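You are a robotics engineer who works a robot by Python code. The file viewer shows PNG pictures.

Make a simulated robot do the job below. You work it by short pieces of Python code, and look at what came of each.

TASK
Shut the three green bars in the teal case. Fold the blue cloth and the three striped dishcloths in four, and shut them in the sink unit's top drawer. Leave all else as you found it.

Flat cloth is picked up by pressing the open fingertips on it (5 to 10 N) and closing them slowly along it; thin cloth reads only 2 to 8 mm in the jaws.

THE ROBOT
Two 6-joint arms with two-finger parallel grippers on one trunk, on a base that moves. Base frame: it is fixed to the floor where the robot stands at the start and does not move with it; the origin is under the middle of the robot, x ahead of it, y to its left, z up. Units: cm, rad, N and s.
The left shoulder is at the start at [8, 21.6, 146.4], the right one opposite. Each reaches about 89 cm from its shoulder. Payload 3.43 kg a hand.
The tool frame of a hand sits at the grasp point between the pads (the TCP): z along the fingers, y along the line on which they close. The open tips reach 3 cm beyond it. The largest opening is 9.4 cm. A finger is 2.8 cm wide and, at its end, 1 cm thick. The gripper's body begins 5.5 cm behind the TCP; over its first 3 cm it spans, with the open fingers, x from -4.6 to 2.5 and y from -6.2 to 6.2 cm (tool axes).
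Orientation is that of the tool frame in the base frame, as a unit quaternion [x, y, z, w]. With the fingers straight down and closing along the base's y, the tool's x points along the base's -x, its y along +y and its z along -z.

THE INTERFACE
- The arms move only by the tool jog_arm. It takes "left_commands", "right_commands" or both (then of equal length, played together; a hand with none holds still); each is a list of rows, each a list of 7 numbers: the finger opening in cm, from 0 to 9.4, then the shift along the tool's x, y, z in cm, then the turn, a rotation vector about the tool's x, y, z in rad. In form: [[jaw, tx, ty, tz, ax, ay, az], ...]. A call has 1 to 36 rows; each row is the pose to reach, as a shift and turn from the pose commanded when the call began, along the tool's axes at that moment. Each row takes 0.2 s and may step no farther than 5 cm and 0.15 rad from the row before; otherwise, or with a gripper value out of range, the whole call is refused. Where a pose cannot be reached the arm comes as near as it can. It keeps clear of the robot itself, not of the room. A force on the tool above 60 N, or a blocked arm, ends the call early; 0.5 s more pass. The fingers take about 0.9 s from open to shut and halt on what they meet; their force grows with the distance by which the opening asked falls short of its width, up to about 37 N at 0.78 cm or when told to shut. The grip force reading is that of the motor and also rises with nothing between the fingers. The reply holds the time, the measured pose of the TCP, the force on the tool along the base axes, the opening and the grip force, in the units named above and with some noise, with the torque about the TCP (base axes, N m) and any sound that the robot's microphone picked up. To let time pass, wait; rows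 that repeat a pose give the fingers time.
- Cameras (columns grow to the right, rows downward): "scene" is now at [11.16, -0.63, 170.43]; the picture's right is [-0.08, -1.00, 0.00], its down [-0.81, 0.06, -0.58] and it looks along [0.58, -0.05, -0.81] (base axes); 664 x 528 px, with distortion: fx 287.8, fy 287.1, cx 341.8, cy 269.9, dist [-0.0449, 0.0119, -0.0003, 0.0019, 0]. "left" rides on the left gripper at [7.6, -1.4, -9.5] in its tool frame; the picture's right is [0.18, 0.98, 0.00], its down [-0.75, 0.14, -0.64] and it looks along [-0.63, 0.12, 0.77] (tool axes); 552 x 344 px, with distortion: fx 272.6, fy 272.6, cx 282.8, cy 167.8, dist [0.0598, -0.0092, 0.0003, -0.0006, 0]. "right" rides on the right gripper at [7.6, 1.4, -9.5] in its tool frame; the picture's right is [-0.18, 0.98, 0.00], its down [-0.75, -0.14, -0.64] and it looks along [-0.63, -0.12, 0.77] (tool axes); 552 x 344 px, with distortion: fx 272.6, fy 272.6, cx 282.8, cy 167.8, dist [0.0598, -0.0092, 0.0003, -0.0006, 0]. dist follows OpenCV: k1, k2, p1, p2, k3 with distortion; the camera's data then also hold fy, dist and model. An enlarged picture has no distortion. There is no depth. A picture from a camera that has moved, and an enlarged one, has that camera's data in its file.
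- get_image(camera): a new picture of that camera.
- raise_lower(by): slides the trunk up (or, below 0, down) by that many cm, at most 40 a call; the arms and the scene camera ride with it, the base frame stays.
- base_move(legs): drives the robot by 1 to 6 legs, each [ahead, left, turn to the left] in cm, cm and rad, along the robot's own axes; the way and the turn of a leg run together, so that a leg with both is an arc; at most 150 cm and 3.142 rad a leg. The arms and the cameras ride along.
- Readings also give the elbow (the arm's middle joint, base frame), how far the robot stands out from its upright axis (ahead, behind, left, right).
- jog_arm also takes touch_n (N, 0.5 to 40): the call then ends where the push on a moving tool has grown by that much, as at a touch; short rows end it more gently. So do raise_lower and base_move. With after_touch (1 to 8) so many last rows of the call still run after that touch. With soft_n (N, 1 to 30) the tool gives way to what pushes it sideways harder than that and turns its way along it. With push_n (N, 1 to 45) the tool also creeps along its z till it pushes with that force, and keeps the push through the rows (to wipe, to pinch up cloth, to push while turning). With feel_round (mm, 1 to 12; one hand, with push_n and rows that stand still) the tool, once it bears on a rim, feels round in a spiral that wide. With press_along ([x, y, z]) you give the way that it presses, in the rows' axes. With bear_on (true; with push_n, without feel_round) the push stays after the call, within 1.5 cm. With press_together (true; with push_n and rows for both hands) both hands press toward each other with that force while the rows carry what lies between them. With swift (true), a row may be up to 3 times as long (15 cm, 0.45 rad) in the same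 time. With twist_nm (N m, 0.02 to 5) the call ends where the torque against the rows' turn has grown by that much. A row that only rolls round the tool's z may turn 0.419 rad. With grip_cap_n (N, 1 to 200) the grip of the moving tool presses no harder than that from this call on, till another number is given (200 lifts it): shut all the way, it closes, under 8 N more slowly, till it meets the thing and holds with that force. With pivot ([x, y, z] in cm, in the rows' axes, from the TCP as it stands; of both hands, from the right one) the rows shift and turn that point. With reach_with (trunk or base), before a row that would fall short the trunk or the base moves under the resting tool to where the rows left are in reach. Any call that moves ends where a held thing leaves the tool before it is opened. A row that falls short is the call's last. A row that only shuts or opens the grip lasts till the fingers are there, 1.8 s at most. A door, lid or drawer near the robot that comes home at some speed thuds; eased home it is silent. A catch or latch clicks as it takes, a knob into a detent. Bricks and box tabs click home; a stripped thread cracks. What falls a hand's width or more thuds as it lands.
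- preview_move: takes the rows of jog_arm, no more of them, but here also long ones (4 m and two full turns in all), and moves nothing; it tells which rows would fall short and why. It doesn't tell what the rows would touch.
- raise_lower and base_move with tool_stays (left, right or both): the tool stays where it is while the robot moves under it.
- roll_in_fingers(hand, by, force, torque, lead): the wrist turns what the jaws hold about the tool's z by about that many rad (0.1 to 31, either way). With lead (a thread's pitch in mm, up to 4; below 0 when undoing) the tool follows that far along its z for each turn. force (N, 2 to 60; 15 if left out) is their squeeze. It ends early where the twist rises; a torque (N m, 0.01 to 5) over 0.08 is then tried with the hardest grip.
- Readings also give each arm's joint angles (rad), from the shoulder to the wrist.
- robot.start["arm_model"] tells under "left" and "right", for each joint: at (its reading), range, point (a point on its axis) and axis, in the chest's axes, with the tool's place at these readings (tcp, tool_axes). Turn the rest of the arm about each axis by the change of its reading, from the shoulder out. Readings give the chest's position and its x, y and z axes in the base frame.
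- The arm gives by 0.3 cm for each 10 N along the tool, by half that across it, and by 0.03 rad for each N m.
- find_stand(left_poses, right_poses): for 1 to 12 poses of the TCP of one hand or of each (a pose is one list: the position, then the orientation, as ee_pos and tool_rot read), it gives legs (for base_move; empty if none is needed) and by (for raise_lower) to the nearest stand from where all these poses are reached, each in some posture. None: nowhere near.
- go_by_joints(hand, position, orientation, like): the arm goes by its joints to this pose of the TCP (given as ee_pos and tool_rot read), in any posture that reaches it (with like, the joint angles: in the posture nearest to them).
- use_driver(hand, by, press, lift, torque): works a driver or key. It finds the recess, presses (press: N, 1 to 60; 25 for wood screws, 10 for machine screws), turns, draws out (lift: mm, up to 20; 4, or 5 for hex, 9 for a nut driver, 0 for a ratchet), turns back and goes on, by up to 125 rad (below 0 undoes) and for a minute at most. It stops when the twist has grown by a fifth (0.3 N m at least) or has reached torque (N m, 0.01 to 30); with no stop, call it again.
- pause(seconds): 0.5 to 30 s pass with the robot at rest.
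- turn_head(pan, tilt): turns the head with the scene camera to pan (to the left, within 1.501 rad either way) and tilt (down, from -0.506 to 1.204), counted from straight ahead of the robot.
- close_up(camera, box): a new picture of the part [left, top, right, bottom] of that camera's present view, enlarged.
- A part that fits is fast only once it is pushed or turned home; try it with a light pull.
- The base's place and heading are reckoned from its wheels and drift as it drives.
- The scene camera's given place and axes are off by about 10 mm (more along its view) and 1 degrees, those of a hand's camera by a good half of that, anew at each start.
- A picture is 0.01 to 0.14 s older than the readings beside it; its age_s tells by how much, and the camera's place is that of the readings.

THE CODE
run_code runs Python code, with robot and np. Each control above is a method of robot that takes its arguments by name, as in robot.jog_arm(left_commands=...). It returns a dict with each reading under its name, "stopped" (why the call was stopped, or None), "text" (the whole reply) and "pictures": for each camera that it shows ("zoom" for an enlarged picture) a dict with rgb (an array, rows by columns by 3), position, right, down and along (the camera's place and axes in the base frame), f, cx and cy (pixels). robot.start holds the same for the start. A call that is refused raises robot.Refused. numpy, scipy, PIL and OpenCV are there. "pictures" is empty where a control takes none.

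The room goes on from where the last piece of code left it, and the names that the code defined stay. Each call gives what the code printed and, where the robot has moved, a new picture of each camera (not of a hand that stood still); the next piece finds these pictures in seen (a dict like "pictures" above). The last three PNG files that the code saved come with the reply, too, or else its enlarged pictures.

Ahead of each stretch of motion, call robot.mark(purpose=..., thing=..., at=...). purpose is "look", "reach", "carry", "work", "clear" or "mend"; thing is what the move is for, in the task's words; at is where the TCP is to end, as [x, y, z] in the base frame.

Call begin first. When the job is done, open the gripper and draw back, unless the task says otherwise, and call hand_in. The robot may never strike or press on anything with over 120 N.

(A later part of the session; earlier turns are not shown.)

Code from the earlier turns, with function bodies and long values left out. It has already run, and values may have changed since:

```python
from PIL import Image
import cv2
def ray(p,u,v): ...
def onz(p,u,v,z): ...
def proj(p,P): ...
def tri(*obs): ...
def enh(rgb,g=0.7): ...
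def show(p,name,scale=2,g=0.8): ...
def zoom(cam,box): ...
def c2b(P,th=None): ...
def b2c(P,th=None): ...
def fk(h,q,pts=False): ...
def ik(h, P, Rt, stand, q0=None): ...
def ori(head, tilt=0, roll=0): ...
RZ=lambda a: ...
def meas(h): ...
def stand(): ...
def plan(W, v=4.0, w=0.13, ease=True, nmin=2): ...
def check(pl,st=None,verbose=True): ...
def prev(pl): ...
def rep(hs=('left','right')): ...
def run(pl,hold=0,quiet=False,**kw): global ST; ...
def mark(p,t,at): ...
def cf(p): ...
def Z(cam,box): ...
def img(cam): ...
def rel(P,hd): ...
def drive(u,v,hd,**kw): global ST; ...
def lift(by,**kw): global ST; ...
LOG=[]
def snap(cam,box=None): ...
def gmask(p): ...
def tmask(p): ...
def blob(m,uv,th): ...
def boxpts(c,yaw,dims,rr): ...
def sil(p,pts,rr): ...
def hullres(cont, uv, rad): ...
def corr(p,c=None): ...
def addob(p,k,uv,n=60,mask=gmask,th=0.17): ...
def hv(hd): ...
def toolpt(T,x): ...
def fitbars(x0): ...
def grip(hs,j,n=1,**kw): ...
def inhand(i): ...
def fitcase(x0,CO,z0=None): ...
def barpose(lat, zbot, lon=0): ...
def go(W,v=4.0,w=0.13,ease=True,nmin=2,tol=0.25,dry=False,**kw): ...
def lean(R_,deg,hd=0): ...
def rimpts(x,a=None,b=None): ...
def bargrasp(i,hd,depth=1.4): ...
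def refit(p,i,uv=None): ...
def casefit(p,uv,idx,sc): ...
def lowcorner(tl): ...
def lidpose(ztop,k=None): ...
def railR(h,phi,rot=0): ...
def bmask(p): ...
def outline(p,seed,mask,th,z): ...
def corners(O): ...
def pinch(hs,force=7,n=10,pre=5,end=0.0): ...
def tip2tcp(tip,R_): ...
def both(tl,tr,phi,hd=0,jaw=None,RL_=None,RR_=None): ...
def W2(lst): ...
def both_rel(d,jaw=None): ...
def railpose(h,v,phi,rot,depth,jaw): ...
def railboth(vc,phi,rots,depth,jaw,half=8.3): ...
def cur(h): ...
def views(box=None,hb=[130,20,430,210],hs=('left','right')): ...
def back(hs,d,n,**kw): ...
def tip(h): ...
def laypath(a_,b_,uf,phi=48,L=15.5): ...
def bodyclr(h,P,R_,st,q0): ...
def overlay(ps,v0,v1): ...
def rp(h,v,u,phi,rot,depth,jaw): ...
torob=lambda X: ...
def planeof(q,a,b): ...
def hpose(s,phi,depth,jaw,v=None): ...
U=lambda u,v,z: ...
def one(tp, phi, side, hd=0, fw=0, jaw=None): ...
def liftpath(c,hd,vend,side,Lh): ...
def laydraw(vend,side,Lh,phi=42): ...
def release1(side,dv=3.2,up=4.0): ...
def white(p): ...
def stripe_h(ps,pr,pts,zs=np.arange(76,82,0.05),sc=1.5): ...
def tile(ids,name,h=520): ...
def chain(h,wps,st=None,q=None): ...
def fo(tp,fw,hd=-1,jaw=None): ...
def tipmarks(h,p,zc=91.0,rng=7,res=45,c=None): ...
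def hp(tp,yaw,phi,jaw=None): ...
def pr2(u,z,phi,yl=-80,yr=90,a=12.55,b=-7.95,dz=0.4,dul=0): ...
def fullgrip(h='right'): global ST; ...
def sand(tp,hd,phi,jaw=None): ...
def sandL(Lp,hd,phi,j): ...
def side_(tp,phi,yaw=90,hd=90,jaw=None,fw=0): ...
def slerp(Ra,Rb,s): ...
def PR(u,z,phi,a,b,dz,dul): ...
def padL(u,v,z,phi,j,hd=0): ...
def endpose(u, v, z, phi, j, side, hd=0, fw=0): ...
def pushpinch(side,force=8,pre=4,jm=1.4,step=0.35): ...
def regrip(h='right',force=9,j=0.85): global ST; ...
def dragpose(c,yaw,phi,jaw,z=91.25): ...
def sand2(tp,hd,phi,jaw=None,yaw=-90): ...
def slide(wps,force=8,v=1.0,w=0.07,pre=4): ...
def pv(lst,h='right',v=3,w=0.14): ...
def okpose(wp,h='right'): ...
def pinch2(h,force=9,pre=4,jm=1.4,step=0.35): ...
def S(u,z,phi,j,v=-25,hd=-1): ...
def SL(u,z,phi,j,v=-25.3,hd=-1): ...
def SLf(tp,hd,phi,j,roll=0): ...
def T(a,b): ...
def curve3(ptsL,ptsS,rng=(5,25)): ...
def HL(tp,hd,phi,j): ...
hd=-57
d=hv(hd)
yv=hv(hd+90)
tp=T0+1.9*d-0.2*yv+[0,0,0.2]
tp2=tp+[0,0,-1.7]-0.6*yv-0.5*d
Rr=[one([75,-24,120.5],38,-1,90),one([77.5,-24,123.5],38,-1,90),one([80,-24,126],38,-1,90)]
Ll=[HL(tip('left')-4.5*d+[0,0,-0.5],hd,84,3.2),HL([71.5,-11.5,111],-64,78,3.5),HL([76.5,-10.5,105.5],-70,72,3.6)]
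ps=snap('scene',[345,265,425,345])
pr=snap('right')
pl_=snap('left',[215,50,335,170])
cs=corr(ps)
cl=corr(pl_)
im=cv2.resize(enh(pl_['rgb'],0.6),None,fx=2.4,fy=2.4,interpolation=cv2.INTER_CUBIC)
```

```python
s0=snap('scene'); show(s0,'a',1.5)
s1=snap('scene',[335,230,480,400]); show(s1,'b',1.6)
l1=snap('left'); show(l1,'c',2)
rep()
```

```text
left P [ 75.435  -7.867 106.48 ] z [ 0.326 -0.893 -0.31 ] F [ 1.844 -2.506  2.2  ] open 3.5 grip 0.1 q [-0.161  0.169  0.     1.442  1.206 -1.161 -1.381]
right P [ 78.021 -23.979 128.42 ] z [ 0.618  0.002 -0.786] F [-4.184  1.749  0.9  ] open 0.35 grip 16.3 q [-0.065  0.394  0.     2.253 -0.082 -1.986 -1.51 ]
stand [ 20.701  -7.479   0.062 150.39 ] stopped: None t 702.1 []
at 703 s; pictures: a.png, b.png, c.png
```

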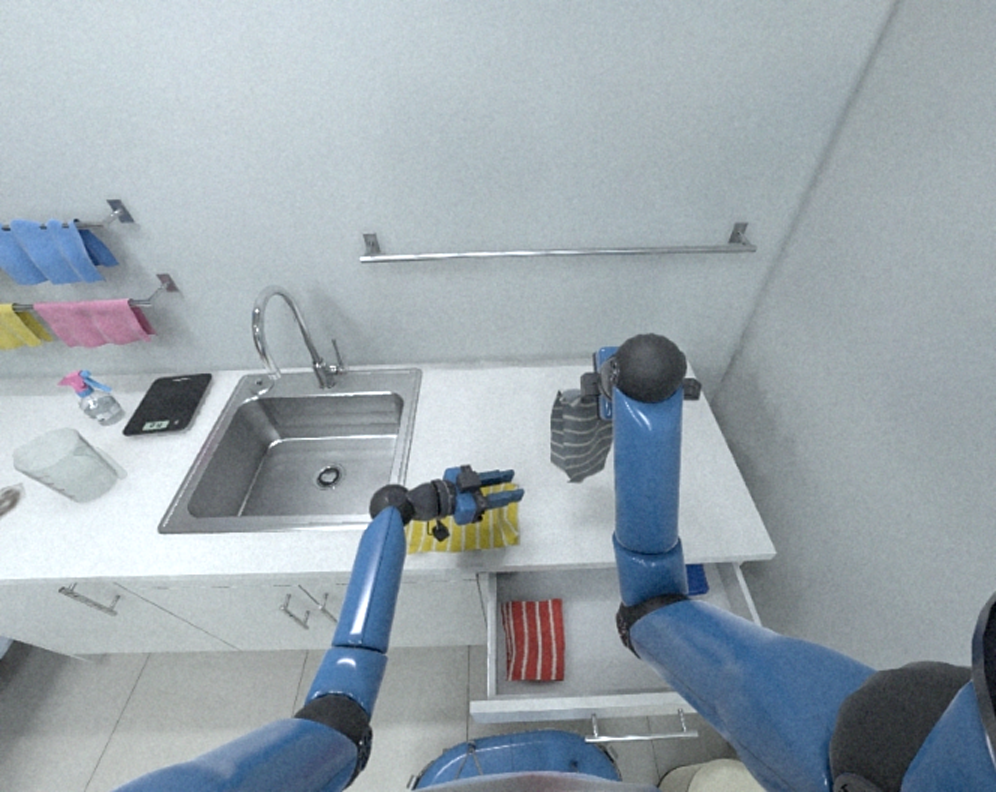

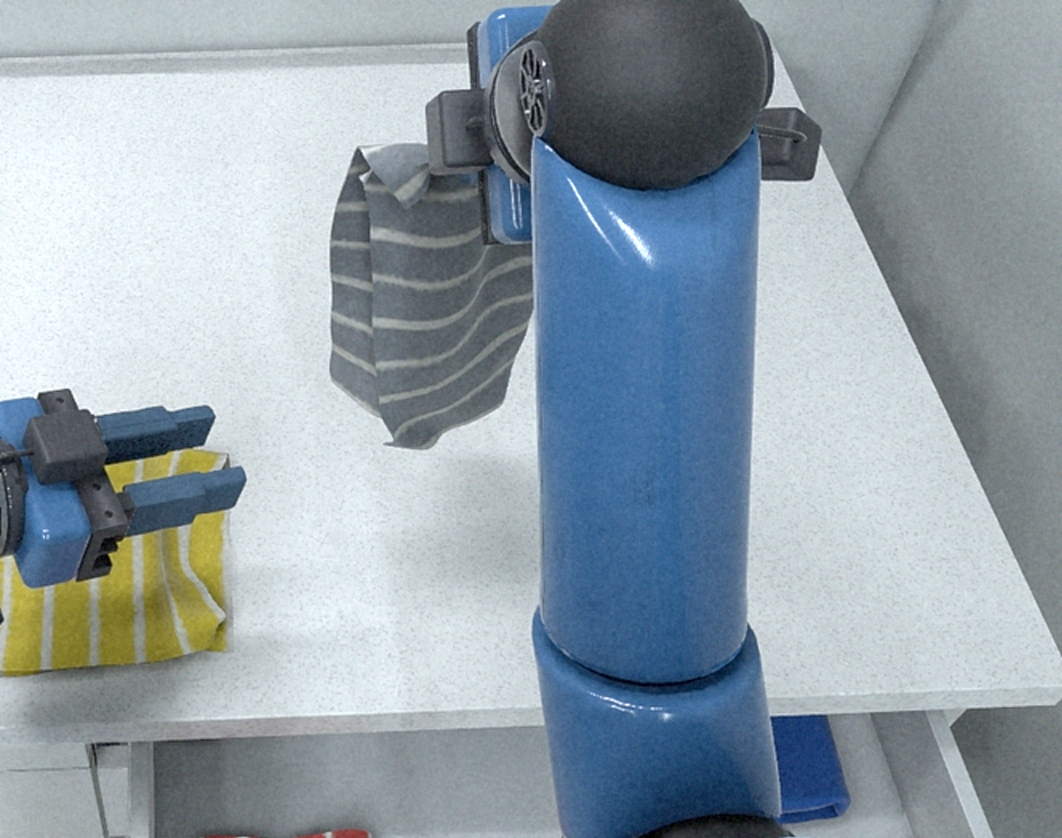

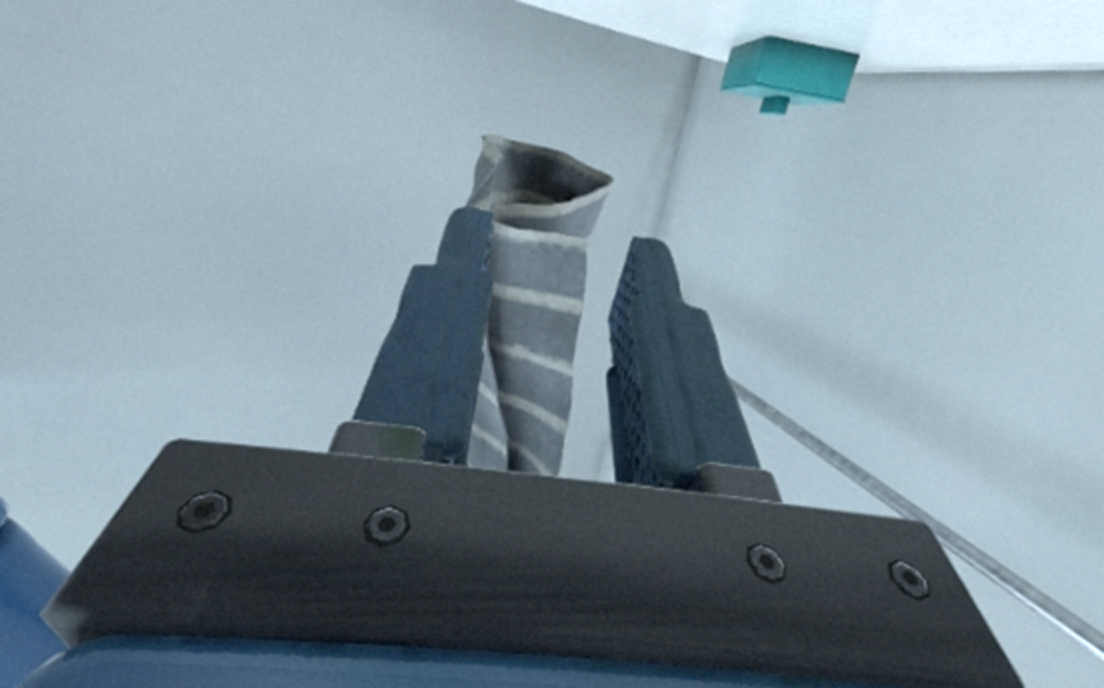

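```python
l2=snap('left',[210,45,340,145]); show(l2,'c',1.8)
s2=snap('scene',[355,255,425,330]); show(s2,'b',1.5)
print(l2['rgb'].shape,s2['rgb'].shape)
```

```text
(347, 552, 3) (524, 664, 3)
at 703 s; pictures: c.png, b.png
```

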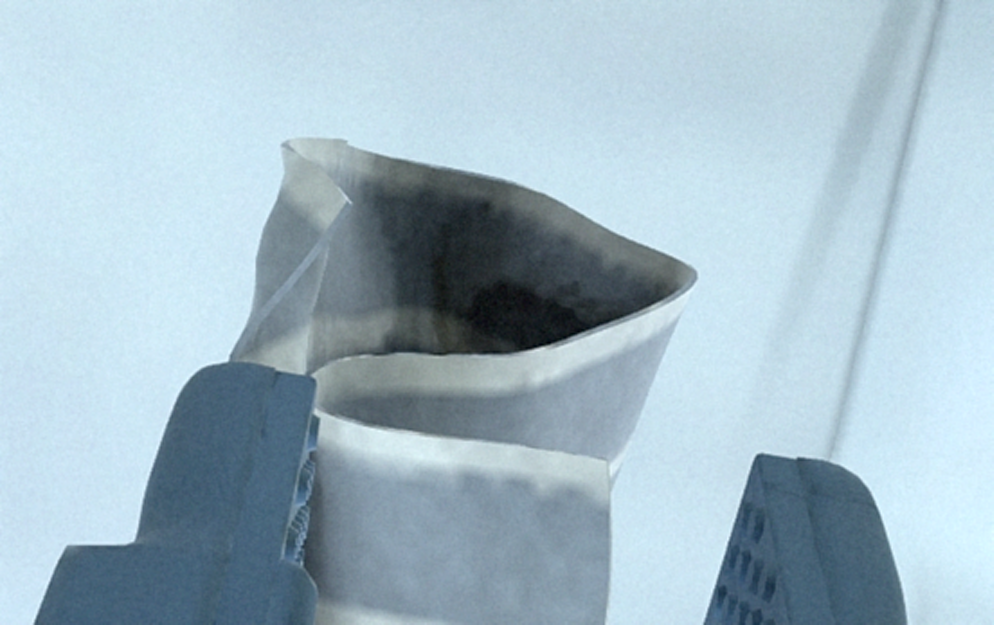

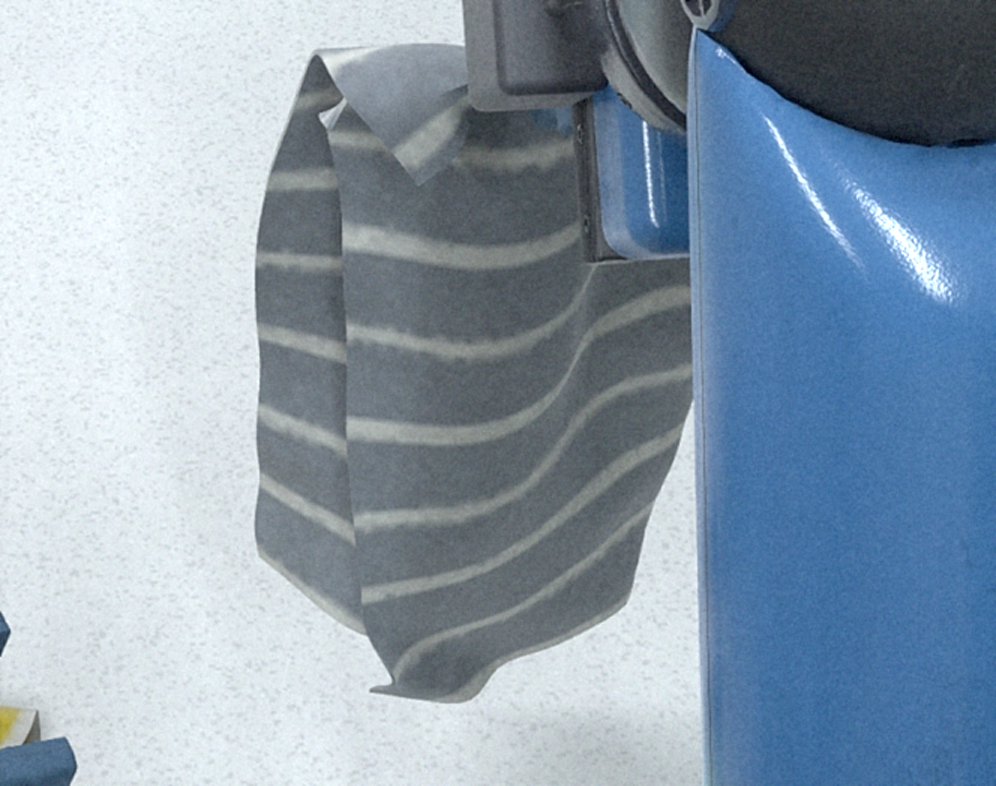

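```python
cs=corr(s2); cl=corr(l2)
A,e=tri((cs,258/1.5,553/1.5),(cl,608/1.8,462/1.8)); print('far corner',A,e)
B,e=tri((cs,370/1.5,690/1.5),(cl,350/1.8,203/1.8)); print('near corner',B,e)
C,e=tri((cs,625/1.5,603/1.5),(cl,696/1.8,275/1.8)); print('crease',C,e)
# far layer's bottom edge: try matches along the scene edge
for sx,sy in [(300,585),(335,615),(362,632)]:
    best=None
    for t in np.linspace(0,1,30):
        lx=608+(315-608)*t; ly=np.interp(t,[0,.35,.7,1],[462,445,430,408])
        X,e=tri((cs,sx/1.5,sy/1.5),(cl,lx/1.8,ly/1.8))
        if best is None or e[0]<best[1][0]: best=(X,e,t)
    print(best)
print(tip('left'),tip('right'), cl['position'])
```

```text
far corner [ 80.748 -17.207 106.081] [0.08, 0.08]
near corner [ 77.764 -20.123 103.591] [0.02, 0.02]
crease [ 83.712 -26.839 103.117] [3.04, 3.04]
(array([ 79.666, -18.202, 106.139]), [0.02, 0.02], np.float64(0.3448275862068966))
(array([ 78.56 , -19.026, 106.237]), [0.03, 0.03], np.float64(0.6896551724137931))
(array([ 77.943, -19.693, 106.255]), [0.02, 0.02], np.float64(0.896551724137931))
[ 76.5 -10.5 105.5] [ 80. -24. 126.] [ 70.195   2.185 101.939]
at 703 s; pictures: none, as the robot has not moved
```

```python
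def match(c1,pts1,sc1,c2,poly2,sc2):
    poly2=np.array(poly2,float); T=np.r_[0,np.cumsum(np.linalg.norm(np.diff(poly2,axis=0),axis=1))]
    tt=np.linspace(0,T[-1],150); Q=np.c_[np.interp(tt,T,poly2[:,0]),np.interp(tt,T,poly2[:,1])]
    for a in pts1:
        r=[tri((c1,a[0]/sc1,a[1]/sc1),(c2,q[0]/sc2,q[1]/sc2)) for q in Q]; e=np.array([x[1][0] for x in r])
        idx=[i for i in range(len(e)) if e[i]<0.2 and e[i]<=e[max(i-1,0)] and e[i]<=e[min(i+1,len(e)-1)]]
        print(a,[(np.round(r[i][0],1).tolist(),Q[i].round().tolist(),e[i]) for i in idx])
match(cs,[(400,696),(430,699),(465,701),(500,663),(560,638),(625,603)],1.5,cl,[(350,203),(315,165),(285,145),(345,140),(430,165),(520,185),(620,235),(696,272)],1.8)
print('left edge near layer')
match(cs,[(392,680),(368,632),(355,540),(345,430)],1.5,cl,[(350,203),(300,275),(232,360)],1.8)
print('other')
match(cs,[(392,680),(368,632),(355,540),(345,430)],1.5,cl,[(350,203),(328,250),(308,370)],1.8)
```

```text
1.0, 286.0], np.float64(0.0)), ([77.3, -20.6, 104.8], [290.0, 287.0], np.float64(0.0)), ([77.3, -20.6, 104.8], [290.0, 288.0], np.float64(0.0)), ([77.2, -20.6, 104.8], [289.0, 289.0], np.float64(0.0)), ([77.2, -20.6, 104.8], [288.0, 290.0], np.float64(0.0)), ([77.2, -20.6, 104.9], [287.0, 291.0], np.float64(0.0)), ([77.2, -20.6, 104.9], [286.0, 292.0], np.float64(0.0)), ([77.2, -20.5, 104.9], [286.0, 293.0], np.float64(0.0)), ([77.2, -20.5, 104.9], [285.0, 294.0], np.float64(0.0)), ([77.2, -20.5, 104.9], [284.0, 295.0], np.float64(0.0)), ([77.2, -20.5, 104.9], [283.0, 296.0], np.float64(0.0)), ([77.2, -20.5, 105.0], [282.0, 297.0], np.float64(0.0)), ([77.2, -20.5, 105.0], [281.0, 298.0], np.float64(0.0)), ([77.1, -20.5, 105.0], [281.0, 299.0], np.float64(0.0)), ([77.1, -20.5, 105.0], [280.0, 300.0], np.float64(0.0)), ([77.1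, -20.5, 105.0], [279.0, 301.0], np.float64(0.0)), ([77.1, -20.5, 105.0], [278.0, 302.0], np.float64(0.0)), ([77.1, -20.5, 105.1], [276.0, 304.0], np.float64(0.01)), ([77.1, -20.5, 105.1], [276.0, 305.0], np.float64(0.01)), ([77.1, -20.5, 105.1], [275.0, 306.0], np.float64(0.01)), ([77.1, -20.5, 105.1], [274.0, 307.0], np.float64(0.01)), ([77.1, -20.5, 105.1], [273.0, 309.0], np.float64(0.01)), ([77.0, -20.5, 105.1], [272.0, 310.0], np.float64(0.01)), ([77.0, -20.5, 105.1], [272.0, 311.0], np.float64(0.01)), ([77.0, -20.5, 105.2], [271.0, 312.0], np.float64(0.01)), ([77.0, -20.5, 105.2], [270.0, 313.0], np.float64(0.01)), ([77.0, -20.5, 105.2], [269.0, 314.0], np.float64(0.01)), ([77.0, -20.5, 105.2], [268.0, 315.0], np.float64(0.01)), ([77.0, -20.5, 105.2], [267.0, 316.0], np.float64(0.01)), ([77.0, -20.5, 105.2], [267.0, 317.0], np.float64(0.01)), ([77.0, -20.5, 105.2], [266.0, 318.0], np.float64(0.01)), ([77.0, -20.5, 105.3], [265.0, 319.0], np.float64(0.01)), ([77.0, -20.5, 105.3], [264.0, 320.0], np.float64(0.01)), ([76.9, -20.5, 105.3], [263.0, 321.0], np.float64(0.01)), ([76.9, -20.5, 105.3], [262.0, 322.0], np.float64(0.01)), ([76.9, -20.5, 105.3], [262.0, 323.0], np.float64(0.01)), ([76.9, -20.5, 105.3], [261.0, 324.0], np.float64(0.01)), ([76.9, -20.5, 105.4], [259.0, 326.0], np.float64(0.02)), ([76.9, -20.5, 105.4], [258.0, 327.0], np.float64(0.02)), ([76.9, -20.5, 105.4], [258.0, 328.0], np.float64(0.02)), ([76.9, -20.5, 105.4], [257.0, 329.0], np.float64(0.02)), ([76.9, -20.5, 105.4], [256.0, 330.0], np.float64(0.02)), ([76.8, -20.5, 105.4], [255.0, 331.0], np.float64(0.02)), ([76.8, -20.5, 105.4], [254.0, 332.0], np.float64(0.02)), ([76.8, -20.4, 105.5], [253.0, 333.0], np.float64(0.02)), ([76.8, -20.4, 105.5], [253.0, 334.0], np.float64(0.02)), ([76.8, -20.4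, 105.5], [252.0, 335.0], np.float64(0.02)), ([76.8, -20.4, 105.5], [251.0, 336.0], np.float64(0.02)), ([76.8, -20.4, 105.5], [250.0, 337.0], np.float64(0.02)), ([76.8, -20.4, 105.5], [249.0, 338.0], np.float64(0.02)), ([76.8, -20.4, 105.5], [248.0, 339.0], np.float64(0.02)), ([76.8, -20.4, 105.6], [248.0, 340.0], np.float64(0.02)), ([76.7, -20.4, 105.6], [247.0, 341.0], np.float64(0.02)), ([76.7, -20.4, 105.6], [246.0, 342.0], np.float64(0.02)), ([76.7, -20.4, 105.6], [245.0, 344.0], np.float64(0.02)), ([76.7, -20.4, 105.6], [244.0, 345.0], np.float64(0.02)), ([76.7, -20.4, 105.6], [244.0, 346.0], np.float64(0.02)), ([76.7, -20.4, 105.7], [242.0, 348.0], np.float64(0.03)), ([76.7, -20.4, 105.7], [241.0, 349.0], np.float64(0.03)), ([76.7, -20.4, 105.7], [240.0, 350.0], np.float64(0.03)), ([76.7, -20.4, 105.7], [239.0, 351.0], np.float64(0.03)), ([76.6, -20.4, 105.7], [239.0, 352.0], np.float64(0.03)), ([76.6, -20.4, 105.7], [238.0, 353.0], np.float64(0.03)), ([76.6, -20.4, 105.7], [237.0, 354.0], np.float64(0.03)), ([76.6, -20.4, 105.8], [236.0, 355.0], np.float64(0.03)), ([76.6, -20.4, 105.8], [235.0, 356.0], np.float64(0.03)), ([76.6, -20.4, 105.8], [234.0, 357.0], np.float64(0.03)), ([76.6, -20.4, 105.8], [234.0, 358.0], np.float64(0.03)), ([76.6, -20.4, 105.8], [233.0, 359.0], np.float64(0.03)), ([76.6, -20.4, 105.8], [232.0, 360.0], np.float64(0.03))]
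(368, 632) []
(355, 540) []
(345, 430) []
other
(392, 680) [([78.0, -20.8, 103.6], [350.0, 203.0], np.float64(0.0)), ([78.0, -20.8, 103.7], [350.0, 204.0], np.float64(0.0)), ([78.0, -20.8, 103.7], [349.0, 205.0], np.float64(0.0)), ([78.0, -20.8, 103.7], [348.0, 207.0], np.float64(0.01)), ([78.0, -20.8, 103.7], [348.0, 208.0], np.float64(0.01)), ([78.0, -20.8, 103.7], [347.0, 209.0], np.float64(0.01)), ([78.0, -20.8, 103.7], [347.0, 210.0], np.float64(0.01)), ([77.9, -20.8, 103.8], [346.0, 211.0], np.float64(0.01)), ([77.9, -20.8, 103.8], [346.0, 212.0], np.float64(0.01)), ([77.9, -20.7, 103.8], [345.0, 215.0], np.float64(0.02)), ([77.9, -20.7, 103.8], [344.0, 216.0], np.float64(0.02)), ([77.9, -20.7, 103.8], [344.0, 217.0], np.float64(0.02)), ([77.9, -20.7, 103.8], [343.0, 218.0], np.float64(0.02)), ([77.9, -20.7, 103.8], [343.0, 219.0], np.float64(0.02)), ([77.9, -20.7, 103.9], [342.0, 220.0], np.float64(0.02)), ([77.9, -20.7, 103.9], [342.0, 221.0], np.float64(0.02)), ([77.9, -20.7, 103.9], [341.0, 223.0], np.float64(0.03)), ([77.9, -20.7, 103.9], [340.0, 224.0], np.float64(0.03)), ([77.9, -20.7, 103.9], [340.0, 225.0], np.float64(0.03)), ([77.8, -20.7, 103.9], [339.0, 226.0], np.float64(0.03)), ([77.8, -20.7, 104.0], [339.0, 227.0], np.float64(0.03)), ([77.8, -20.7, 104.0], [338.0, 228.0], np.float64(0.03)), ([77.8, -20.7, 104.0], [337.0, 230.0], np.float64(0.04)), ([77.8, -20.7, 104.0], [337.0, 231.0], np.float64(0.04)), ([77.8, -20.7, 104.0], [336.0, 233.0], np.float64(0.04)), ([77.8, -20.7, 104.0], [336.0, 234.0], np.float64(0.04)), ([77.8, -20.7, 104.1], [335.0, 235.0], np.float64(0.04)), ([77.8, -20.7, 104.1], [335.0, 236.0], np.float64(0.04)), ([77.8, -20.7, 104.1], [334.0, 237.0], np.float64(0.04)), ([77.8, -20.7, 104.1], [333.0, 239.0], np.float64(0.05)), ([77.8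, -20.7, 104.1], [333.0, 240.0], np.float64(0.05)), ([77.7, -20.7, 104.1], [332.0, 241.0], np.float64(0.05)), ([77.7, -20.7, 104.1], [332.0, 242.0], np.float64(0.05)), ([77.7, -20.7, 104.2], [331.0, 243.0], np.float64(0.05)), ([77.7, -20.7, 104.2], [331.0, 244.0], np.float64(0.05)), ([77.7, -20.7, 104.2], [330.0, 246.0], np.float64(0.06)), ([77.7, -20.7, 104.2], [329.0, 247.0], np.float64(0.06)), ([77.7, -20.7, 104.2], [329.0, 248.0], np.float64(0.06)), ([77.7, -20.7, 104.2], [328.0, 249.0], np.float64(0.06)), ([77.7, -20.7, 104.3], [328.0, 251.0], np.float64(0.06)), ([77.7, -20.6, 104.3], [328.0, 253.0], np.float64(0.07)), ([77.7, -20.6, 104.3], [327.0, 254.0], np.float64(0.07)), ([77.7, -20.6, 104.3], [327.0, 256.0], np.float64(0.08)), ([77.7, -20.6, 104.3], [327.0, 257.0], np.float64(0.08)), ([77.6, -20.6, 104.4], [326.0, 260.0], np.float64(0.09)), ([77.6, -20.6, 104.4], [326.0, 261.0], np.float64(0.09)), ([77.6, -20.6, 104.4], [326.0, 263.0], np.float64(0.1)), ([77.6, -20.6, 104.4], [326.0, 264.0], np.float64(0.1)), ([77.6, -20.6, 104.4], [325.0, 267.0], np.float64(0.11)), ([77.6, -20.6, 104.4], [325.0, 268.0], np.float64(0.11)), ([77.6, -20.6, 104.5], [325.0, 270.0], np.float64(0.12)), ([77.6, -20.6, 104.5], [324.0, 271.0], np.float64(0.12)), ([77.6, -20.6, 104.5], [324.0, 273.0], np.float64(0.13)), ([77.6, -20.6, 104.5], [324.0, 275.0], np.float64(0.13)), ([77.6, -20.6, 104.6], [324.0, 277.0], np.float64(0.14)), ([77.6, -20.6, 104.6], [323.0, 278.0], np.float64(0.14)), ([77.6, -20.6, 104.6], [323.0, 279.0], np.float64(0.14)), ([77.6, -20.6, 104.6], [323.0, 282.0], np.float64(0.15)), ([77.6, -20.6, 104.6], [323.0, 283.0], np.float64(0.15)), ([77.5, -20.6, 104.6], [322.0, 285.0], np.float64(0.16)), ([77.5, -20.6, 104.7], [322.0, 286.0], np.float64(0.16)), ([77.5, -20.5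, 104.7], [322.0, 288.0], np.float64(0.17)), ([77.5, -20.5, 104.7], [321.0, 290.0], np.float64(0.17)), ([77.5, -20.5, 104.7], [321.0, 292.0], np.float64(0.18)), ([77.5, -20.5, 104.7], [321.0, 293.0], np.float64(0.18)), ([77.5, -20.5, 104.8], [320.0, 295.0], np.float64(0.19)), ([77.5, -20.5, 104.8], [320.0, 296.0], np.float64(0.19))]
(368, 632) []
(355, 540) []
(345, 430) []
at 703 s; pictures: none, as the robot has not moved
```

```python
def tri2(*obs):
    A=np.zeros((3,3));b=np.zeros(3);rs=[]
    for p,u,v in obs:
        o,r=ray(p,u,v);M=np.eye(3)-np.outer(r,r);A+=M;b+=M@o;rs.append((o,M))
    X=np.linalg.solve(A,b); return X,max(float(np.linalg.norm(M@(X-o))) for o,M in rs)
def match(c1,pts1,sc1,c2,poly2,sc2):
    poly2=np.array(poly2,float); T=np.r_[0,np.cumsum(np.linalg.norm(np.diff(poly2,axis=0),axis=1))]
    tt=np.linspace(0,T[-1],80); Q=np.c_[np.interp(tt,T,poly2[:,0]),np.interp(tt,T,poly2[:,1])]
    for a in pts1:
        r=[tri2((c1,a[0]/sc1,a[1]/sc1),(c2,q[0]/sc2,q[1]/sc2)) for q in Q]; e=np.array([x[1] for x in r])
        idx=[i for i in range(len(e)) if e[i]<0.3 and e[i]<=e[max(i-1,0)] and e[i]<=e[min(i+1,len(e)-1)]][:3]
        print(a,[(np.round(r[i][0],1).tolist(),Q[i].round().tolist(),round(float(e[i]),2)) for i in idx])
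match(cs,[(400,696),(430,699),(465,701),(500,663),(560,638),(625,603)],1.5,cl,[(350,203),(315,165),(285,145),(345,140),(430,165),(520,185),(620,235),(696,272)],1.8)
print('left edge near layer')
match(cs,[(368,632),(355,540)],1.5,cl,[(232,360),(200,420),(180,500)],1.8)
```

```text
(400, 696) [([77.7, -21.0, 103.3], [323.0, 174.0], 0.0), ([78.0, -21.1, 102.9], [350.0, 141.0], 0.02)]
(430, 699) [([77.6, -21.8, 103.2], [303.0, 157.0], 0.01), ([77.7, -21.9, 103.0], [310.0, 143.0], 0.0)]
(465, 701) [([77.6, -22.8, 103.1], [286.0, 146.0], 0.06)]
(500, 663) [([78.5, -23.9, 103.5], [318.0, 169.0], 0.01), ([78.8, -24.0, 103.0], [337.0, 141.0], 0.0)]
(560, 638) [([79.2, -25.8, 103.6], [323.0, 174.0], 0.02), ([79.5, -25.9, 103.1], [343.0, 140.0], 0.0)]
(625, 603) [([80.0, -27.8, 103.9], [332.0, 183.0], 0.01), ([80.5, -28.0, 103.2], [362.0, 145.0], 0.02)]
left edge near layer
(368, 632) []
(355, 540) []
at 703 s; pictures: none, as the robot has not moved
```

```python
W={'left':[HL([76.3,-16.5,104.3],-76,87,3.8),HL([77.7,-23.0,104.2],-78,89,3.8)]}
go(W,v=2.5,dry=True)
```

```text
left n 6 err 0.00 row 5 wrist min -1.15 max -1.08 elbow 0.73..1.38 q end [-0.371  0.465  0.     0.731  1.759 -1.084 -1.987]
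left rows 6 ik err 0.00 max dq 0.20 q end [-0.371  0.465  0.     0.731  1.759 -1.084 -1.987] elbow [ 45.949   8.575 119.672] arm low over counter 104.6 cam low 96.8
every row is in reach
at 703 s; pictures: scene
```

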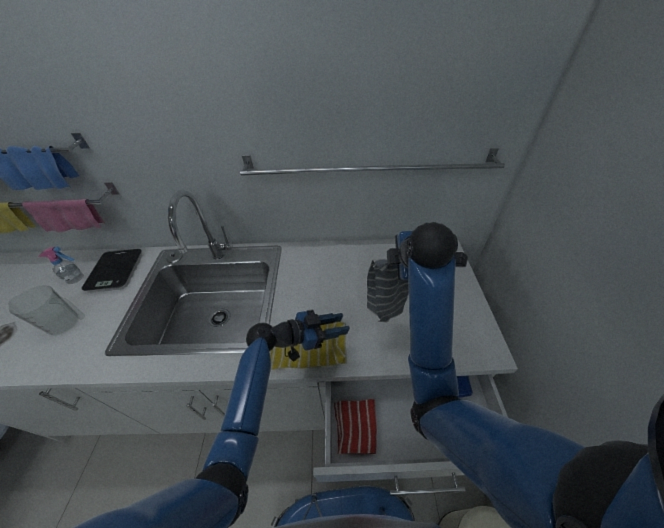

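```python
mark('mend','grey striped dishcloth',W['left'][-1][0])
go(W,v=2.5)
l2=snap('left',[180,40,380,220]); show(l2,'c',1.6)
s2=snap('scene',[335,265,425,345]); show(s2,'b',1.5)
```

```text
left P [ 76.949 -20.053 104.27 ] z [ 0.205 -0.979 -0.019] F [ 0.544 -2.409  2.   ] open 3.8 grip 0.1 q [-0.372  0.456  0.     0.749  1.751 -1.082 -1.974]
stand [ 20.733  -7.464   0.062 150.39 ] stopped: None t 704.4 []
at 705 s; pictures: scene, left, c.png, b.png
```

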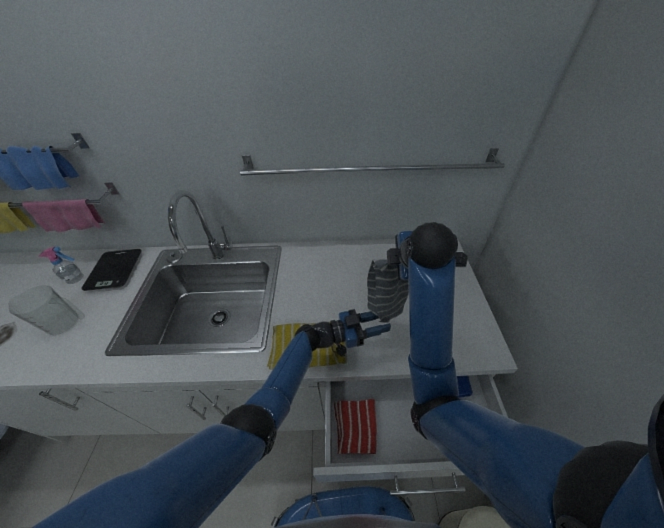

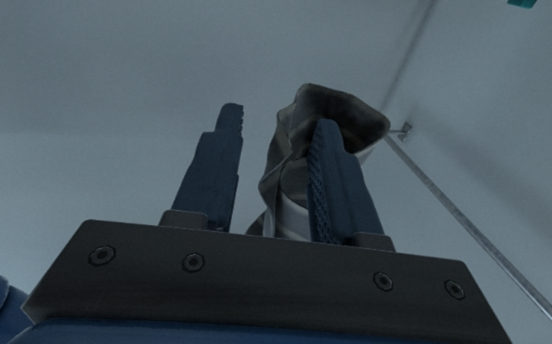

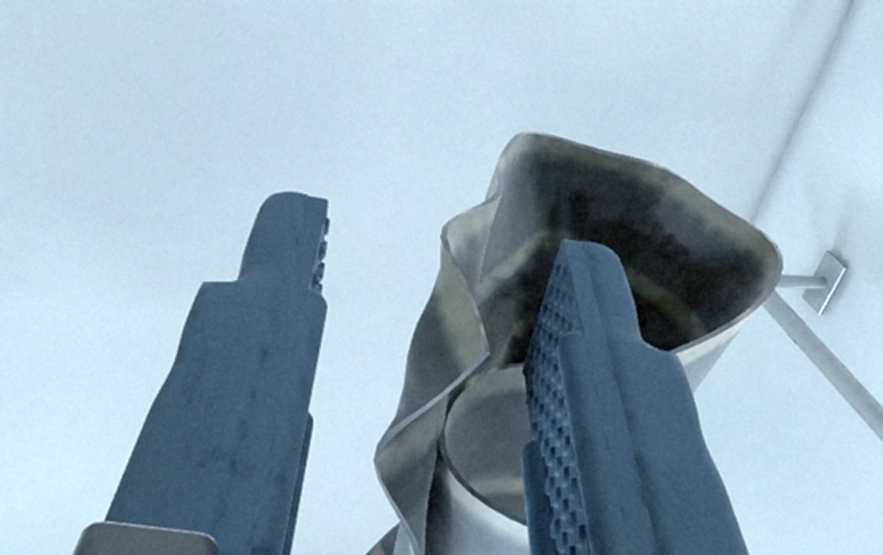

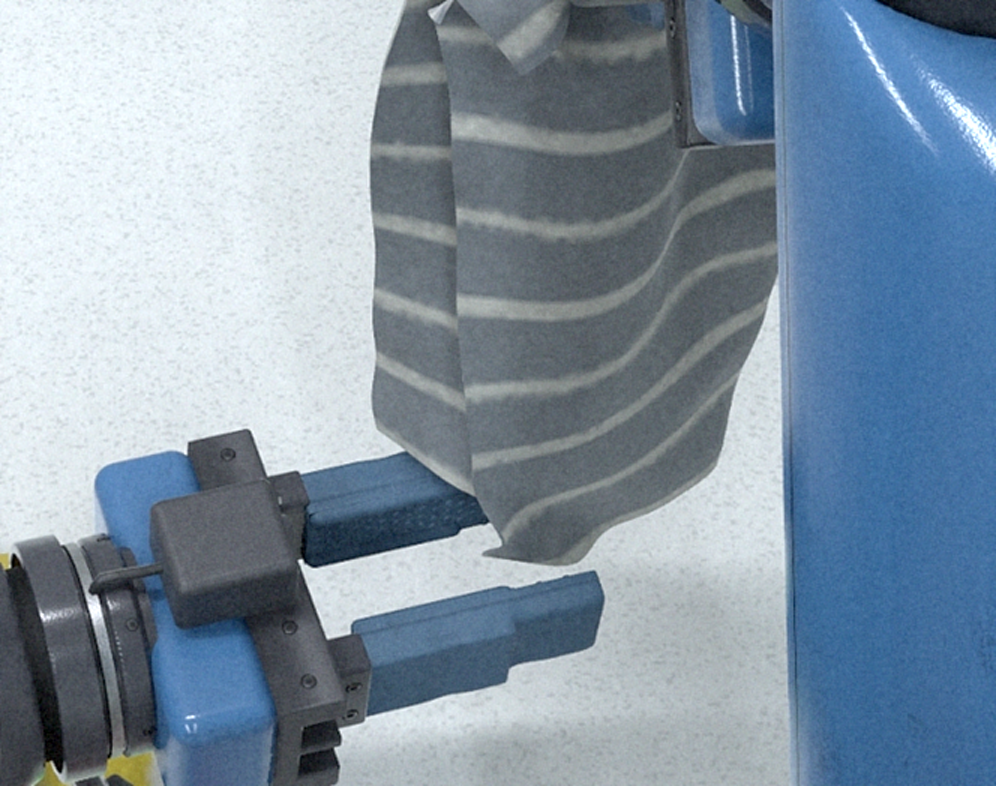

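```python
grip('left',0,1)
print(len(LOG))
last=None
for i,p in enumerate(LOG):
    if i<len(LOG)-330 or p['tool'] is None: continue
    P,R_=p['tool']; t=P+3*R_[:,2]
    if t[2]>99:
        s='%s tip %s x %s z %s'%(p['cam'],np.round(t,0),np.round(R_[:,0],2),np.round(R_[:,2],2))
        if s!=last: print(i,s)
        last=s
l2=snap('left',[180,40,380,220]); show(l2,'c',1.6)
s2=snap('scene',[335,265,425,345]); show(s2,'b',1.5)
```

```text
left P [ 76.967 -20.066 104.29 ] z [ 0.205 -0.978 -0.021] F [ 0.301 -2.676  2.4  ] open 0.18 grip 37.3 q [-0.372  0.456  0.     0.75   1.749 -1.082 -1.972]
stand [ 20.732  -7.474   0.062 150.39 ] stopped: None t 706.0 []
437
108 left tip [121. -41. 128.] x [ 0.09  0.99 -0.08] z [ 0.69 -0.12 -0.72]
109 right tip [121. -61. 128.] x [-0.   -1.   -0.01] z [ 0.69  0.   -0.72]
111 left tip [120. -41. 130.] x [ 0.09  0.99 -0.09] z [ 0.7  -0.13 -0.7 ]
112 right tip [120. -61. 130.] x [-0. -1. -0.] z [ 0.7   0.   -0.71]
114 left tip [119. -41. 131.] x [ 0.09  0.99 -0.09] z [ 0.69 -0.12 -0.72]
115 right tip [118. -61. 131.] x [ 0.   -1.   -0.01] z [ 0.7   0.01 -0.72]
134 left tip [ 64.  19. 103.] x [-0.89 -0.32 -0.31] z [ 0.29  0.11 -0.95]
135 right tip [ 76.   3. 102.] x [-1.    0.01  0.  ] z [-0. -0. -1.]
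137 left tip [ 64.  20. 107.] x [-0.89 -0.32 -0.31] z [ 0.29  0.11 -0.95]
151 left tip [ 64.  19. 107.] x [-0.89 -0.32 -0.31] z [ 0.29  0.11 -0.95]
156 right tip [ 75. -49. 103.] x [-1.   -0.07 -0.01] z [ 0.01  0.01 -1.  ]
172 right tip [ 61. -36. 108.] x [-0.9   0.02 -0.44] z [ 0.44 -0.01 -0.9 ]
174 right tip [ 62.   3. 113.] x [-0.86  0.02 -0.51] z [ 0.51 -0.01 -0.86]
176 left tip [ 64.  19. 107.] x [-0.89 -0.32 -0.31] z [ 0.29  0.11 -0.95]
184 right tip [ 96.   3. 104.] x [-0.81  0.02 -0.58] z [ 0.58 -0.01 -0.81]
187 left tip [ 64.  19. 107.] x [-0.89 -0.32 -0.31] z [ 0.29  0.11 -0.95]
204 left tip [ 75.  11. 111.] x [-0.41  0.89 -0.21] z [ 0.36 -0.06 -0.93]
205 right tip [ 75.  -6. 110.] x [ 0.03 -1.   -0.06] z [ 0.36  0.06 -0.93]
207 left tip [ 76.  11. 122.] x [-0.13  0.98 -0.11] z [ 0.64 -0.   -0.77]
208 right tip [ 76.  -6. 122.] x [-0.   -1.    0.01] z [ 0.64 -0.01 -0.77]
210 left tip [ 76.  12. 122.] x [-0.13  0.98 -0.12] z [ 0.64 -0.   -0.77]
211 right tip [ 76.  -8. 122.] x [-0.   -1.    0.01] z [ 0.64 -0.01 -0.77]
213 left tip [ 89.  13. 104.] x [-0.15  0.98 -0.1 ] z [ 0.53 -0.   -0.85]
214 right tip [ 89.  -8. 103.] x [ 0. -1.  0.] z [ 0.53 -0.   -0.85]
216 left tip [ 69.  13. 121.] x [-0.38  0.85 -0.37] z [ 0.69 -0.   -0.72]
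217 right tip [ 69.  -8. 121.] x [-0.12 -0.99 -0.12] z [ 0.69 -0.   -0.72]
219 left tip [ 80.  13. 116.] x [-0.42  0.84 -0.33] z [ 0.61 -0.   -0.79]
221 left tip [ 69.  13. 122.] x [0.36 0.87 0.34] z [ 0.69 -0.   -0.72]
222 right tip [ 69.  -8. 122.] x [ 0.02 -1.    0.03] z [ 0.69 -0.   -0.72]
233 left tip [ 64.  20. 107.] x [-0.67  0.71 -0.24] z [ 0.34 -0.   -0.94]
235 right tip [ 75.  -0. 102.] x [-1.  0.  0.] z [-0.  0. -1.]
236 left tip [ 64.  20. 107.] x [-0.67  0.7  -0.24] z [ 0.34 -0.   -0.94]
241 right tip [ 74. -16. 102.] x [-0.31 -0.89 -0.34] z [ 0.17  0.3  -0.94]
248 right tip [ 75. -16. 102.] x [-0.31 -0.89 -0.34] z [ 0.17  0.3  -0.94]
263 right tip [ 69.  -4. 100.] x [ 0.14 -0.99  0.01] z [ 0.73  0.1  -0.68]
264 left tip [ 70.  14. 100.] x [0.03 1.   0.01] z [ 0.23  0.   -0.97]
266 right tip [ 75. -12. 105.] x [ 0.07 -0.61 -0.79] z [ 0.06  0.79 -0.61]
267 left tip [ 77.   7. 128.] x [0.03 1.   0.02] z [ 0.7  -0.   -0.71]
269 right tip [ 75. -12. 105.] x [ 0.07 -0.61 -0.79] z [ 0.06  0.79 -0.61]
270 left tip [ 77.   7. 128.] x [0.03 1.   0.02] z [ 0.7  -0.   -0.71]
272 right tip [ 68.  -4. 105.] x [-0.61  0.   -0.79] z [ 0.79  0.01 -0.61]
273 left tip [ 80.   3. 127.] x [-0.79  0.09 -0.6 ] z [ 0.6 -0.  -0.8]
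275 right tip [ 68.  -4. 105.] x [-0.61  0.   -0.79] z [ 0.79  0.01 -0.61]
277 right tip [ 75.  -2. 109.] x [-0.38 -0.   -0.93] z [ 0.93  0.   -0.38]
279 right tip [ 81.  -0. 107.] x [-0.18  0.   -0.98] z [ 0.98  0.   -0.18]
282 left tip [ 80.   3. 127.] x [-0.79  0.09 -0.6 ] z [ 0.61 -0.   -0.8 ]
284 right tip [ 81.  -0. 107.] x [-0.18  0.   -0.98] z [ 0.98  0.   -0.18]
286 right tip [ 81.   0. 110.] x [-0.18  0.   -0.98] z [ 0.98  0.   -0.18]
288 right tip [ 81.  -0. 110.] x [-0.17  0.   -0.99] z [ 0.99  0.   -0.17]
290 left tip [ 72.  11. 124.] x [0.07 1.   0.06] z [ 0.67  0.   -0.74]
291 right tip [ 72.  -6. 124.] x [ 0.02 -1.    0.03] z [ 0.67 -0.   -0.75]
292 left tip [ 72.  11. 124.] x [0.07 1.   0.06] z [ 0.67  0.   -0.74]
293 right tip [ 72.  -6. 124.] x [ 0.02 -1.    0.03] z [ 0.67 -0.   -0.75]
295 left tip [ 70.  14. 123.] x [0.06 1.   0.06] z [ 0.69  0.   -0.72]
296 right tip [ 70.  -7. 122.] x [ 0.02 -1.    0.02] z [ 0.69 -0.   -0.72]
298 left tip [ 70.  14. 123.] x [0.06 1.   0.06] z [ 0.69  0.   -0.72]
299 right tip [ 70.  -7. 122.] x [ 0.02 -1.    0.02] z [ 0.69 -0.   -0.72]
301 left tip [ 90.  14. 104.] x [0.06 1.   0.05] z [ 0.65 -0.   -0.76]
302 right tip [ 90.  -7. 103.] x [ 0.03 -1.    0.02] z [ 0.64  0.   -0.76]
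307 right tip [ 68.  -9. 101.] x [ 0.03 -1.    0.02] z [ 0.57 -0.   -0.82]
309 left tip [ 63.  20. 110.] x [0.07 1.   0.05] z [ 0.58 -0.   -0.82]
311 left tip [ 64.  20. 110.] x [0.07 1.   0.05] z [ 0.58 -0.   -0.82]
314 left tip [ 63.  20. 110.] x [0.07 1.   0.05] z [ 0.58 -0.   -0.82]
354 right tip [ 68. -51. 106.] x [0.02 1.   0.  ] z [ 0.67 -0.01 -0.74]
356 right tip [ 58. -33. 103.] x [-0.96  0.28 -0.07] z [ 0.18  0.37 -0.91]
358 left tip [ 63.  20. 110.] x [0.07 1.   0.05] z [ 0.58 -0.   -0.82]
360 right tip [ 58. -33. 103.] x [-0.96  0.28 -0.07] z [ 0.18  0.37 -0.91]
364 right tip [ 56. -31. 103.] x [-1.   -0.07 -0.06] z [ 0.08 -0.3  -0.95]
381 left tip [ 63.  20. 110.] x [0.07 1.   0.05] z [ 0.58 -0.   -0.82]
405 right tip [ 69. -26. 107.] x [-0.01 -1.   -0.  ] z [ 0.67 -0.01 -0.74]
407 right tip [ 55. -32. 103.] x [-1.   -0.04 -0.06] z [ 0.07 -0.5  -0.86]
412 right tip [ 74. -24. 119.] x [ 0.01 -1.    0.  ] z [ 0.62  0.   -0.79]
414 left tip [ 63.  20. 110.] x [0.07 1.   0.05] z [ 0.58 -0.   -0.82]
416 right tip [ 74. -24. 119.] x [ 0.01 -1.    0.  ] z [ 0.62  0.   -0.79]
417 left tip [ 70. -14. 117.] x [ 0.82  0.57 -0.  ] z [ 0.56 -0.81 -0.18]
420 left tip [ 69. -17. 118.] x [-0.05  0.07 -1.  ] z [ 0.54 -0.84 -0.09]
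422 left tip [ 72. -21. 118.] x [-0.05  0.07 -1.  ] z [ 0.54 -0.84 -0.09]
424 left tip [ 71. -21. 116.] x [-0.05  0.07 -1.  ] z [ 0.54 -0.84 -0.09]
426 left tip [ 76. -11. 106.] x [-0.11  0.29 -0.95] z [ 0.33 -0.89 -0.31]
428 right tip [ 80. -24. 126.] x [ 0.01 -1.    0.  ] z [ 0.62  0.   -0.79]
429 left tip [ 76. -11. 106.] x [-0.11  0.29 -0.95] z [ 0.33 -0.89 -0.31]
435 left tip [ 78. -23. 104.] x [-0.01  0.02 -1.  ] z [ 0.21 -0.98 -0.02]
at 706 s; pictures: scene, left, c.png, b.png
```

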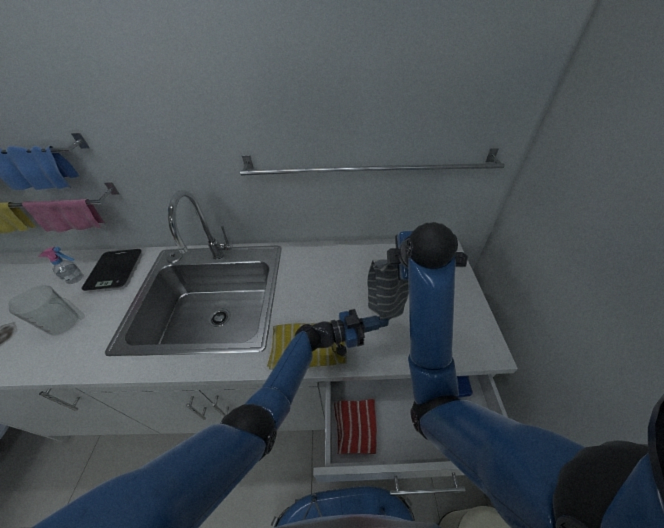

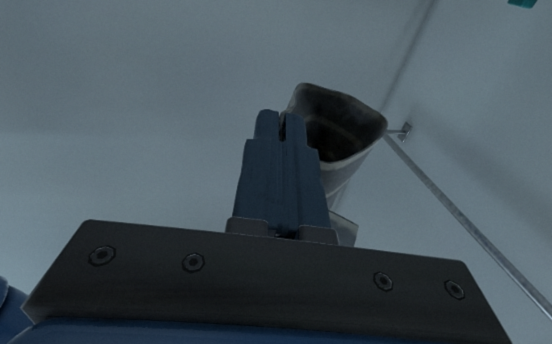

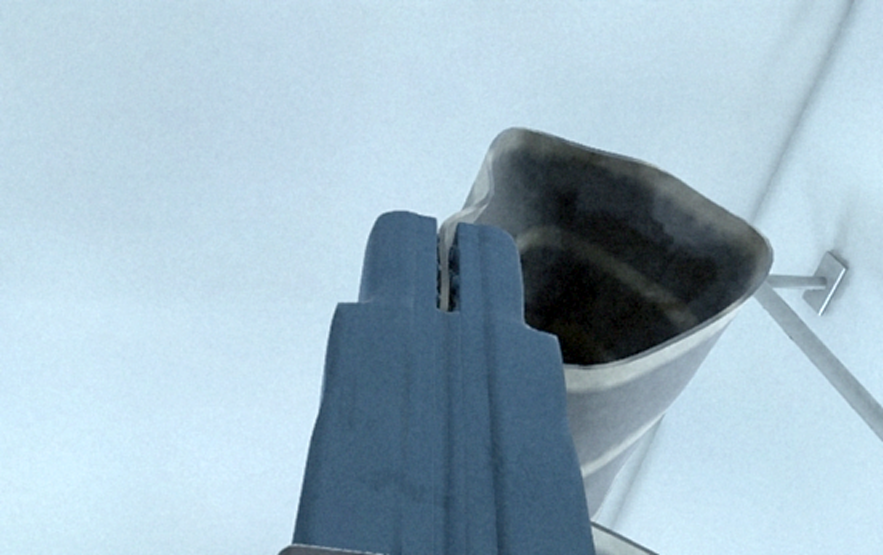

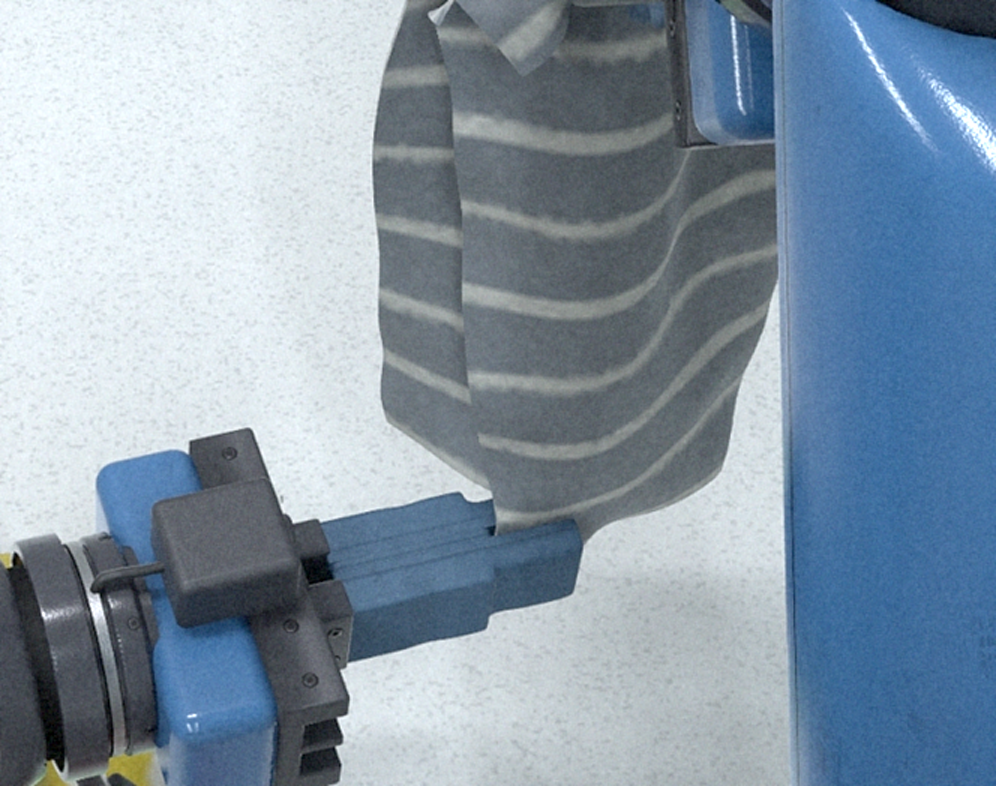

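```python
Rl0=cur('left')[1]; Rl1=hp([0,0,0],-135,38)[1]
def tp(t,R_,j=None): return (tip2tcp(t,R_),R_,j)
L=[tp([77,-19,108.5],slerp(Rl0,Rl1,.2)),tp([77,-15.5,116],slerp(Rl0,Rl1,.55)),tp([77.5,-16,123],slerp(Rl0,Rl1,.85)),tp([78,-18,128],Rl1)]
Rr=[hp([80,-27.5,123.5],90,38),hp([79.5,-31,120],90,40),hp([79,-32,117.5],90,42),hp([78.5,-31,116],90,44)]
for a,b in zip(L,Rr): print(np.linalg.norm(a[0]+3*a[1][:,2]-b[0]-3*b[1][:,2]))
W={'left':L,'right':Rr}
pl=go(W,v=3,dry=True)
```

```text
17.5
16.20185174601965
16.985287751463026
17.69887002042785
left n 18 err 0.00 row 17 wrist min -1.89 max -1.08 elbow 0.81..1.86 q end [-0.794  0.675  0.     1.774 -0.448 -1.891 -1.89 ]
right n 18 err 0.00 row 17 wrist min -1.98 max -1.53 elbow 2.23..2.25 q end [ 0.139  0.067  0.     2.233  0.054 -1.534 -1.629]
left rows 18 ik err 0.00 max dq 0.18 q end [-0.794  0.675  0.     1.774 -0.448 -1.891 -1.89 ] elbow [ 46.342  -2.537 124.43 ] arm low over counter 105.5 cam low 97.5
right rows 18 ik err 0.00 max dq 0.04 q end [ 0.139  0.067  0.     2.233  0.054 -1.534 -1.629] elbow [ 36.131 -28.98  114.496] arm low over counter 132.9 cam low 125.0
every row is in reach
at 707 s; pictures: scene
```

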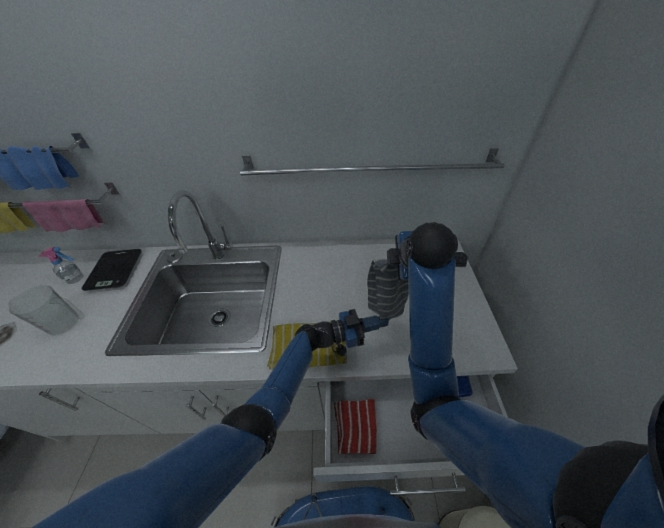

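```python
mark('mend','grey striped dishcloth',L[-1][0])
go(W,v=3)
s2=snap('scene',[320,190,480,350]); show(s2,'b',1.5)
```

```text
left P [ 76.008 -18.059 130.33 ] z [ 0.619 -0.003 -0.785] F [ 2.564 -1.098 -1.7  ] open 0.18 grip 37.3 q [-0.798  0.67   0.     1.78  -0.452 -1.888 -1.894]
right P [ 76.331 -30.965 118.24 ] z [ 0.696  0.005 -0.718] F [-3.351  3.241  1.   ] open 0.35 grip 16.5 q [ 0.141  0.065  0.     2.239  0.059 -1.534 -1.634]
stand [ 20.712  -7.471   0.062 150.39 ] stopped: None t 710.8 []
at 711 s; pictures: scene, right, left, b.png
```

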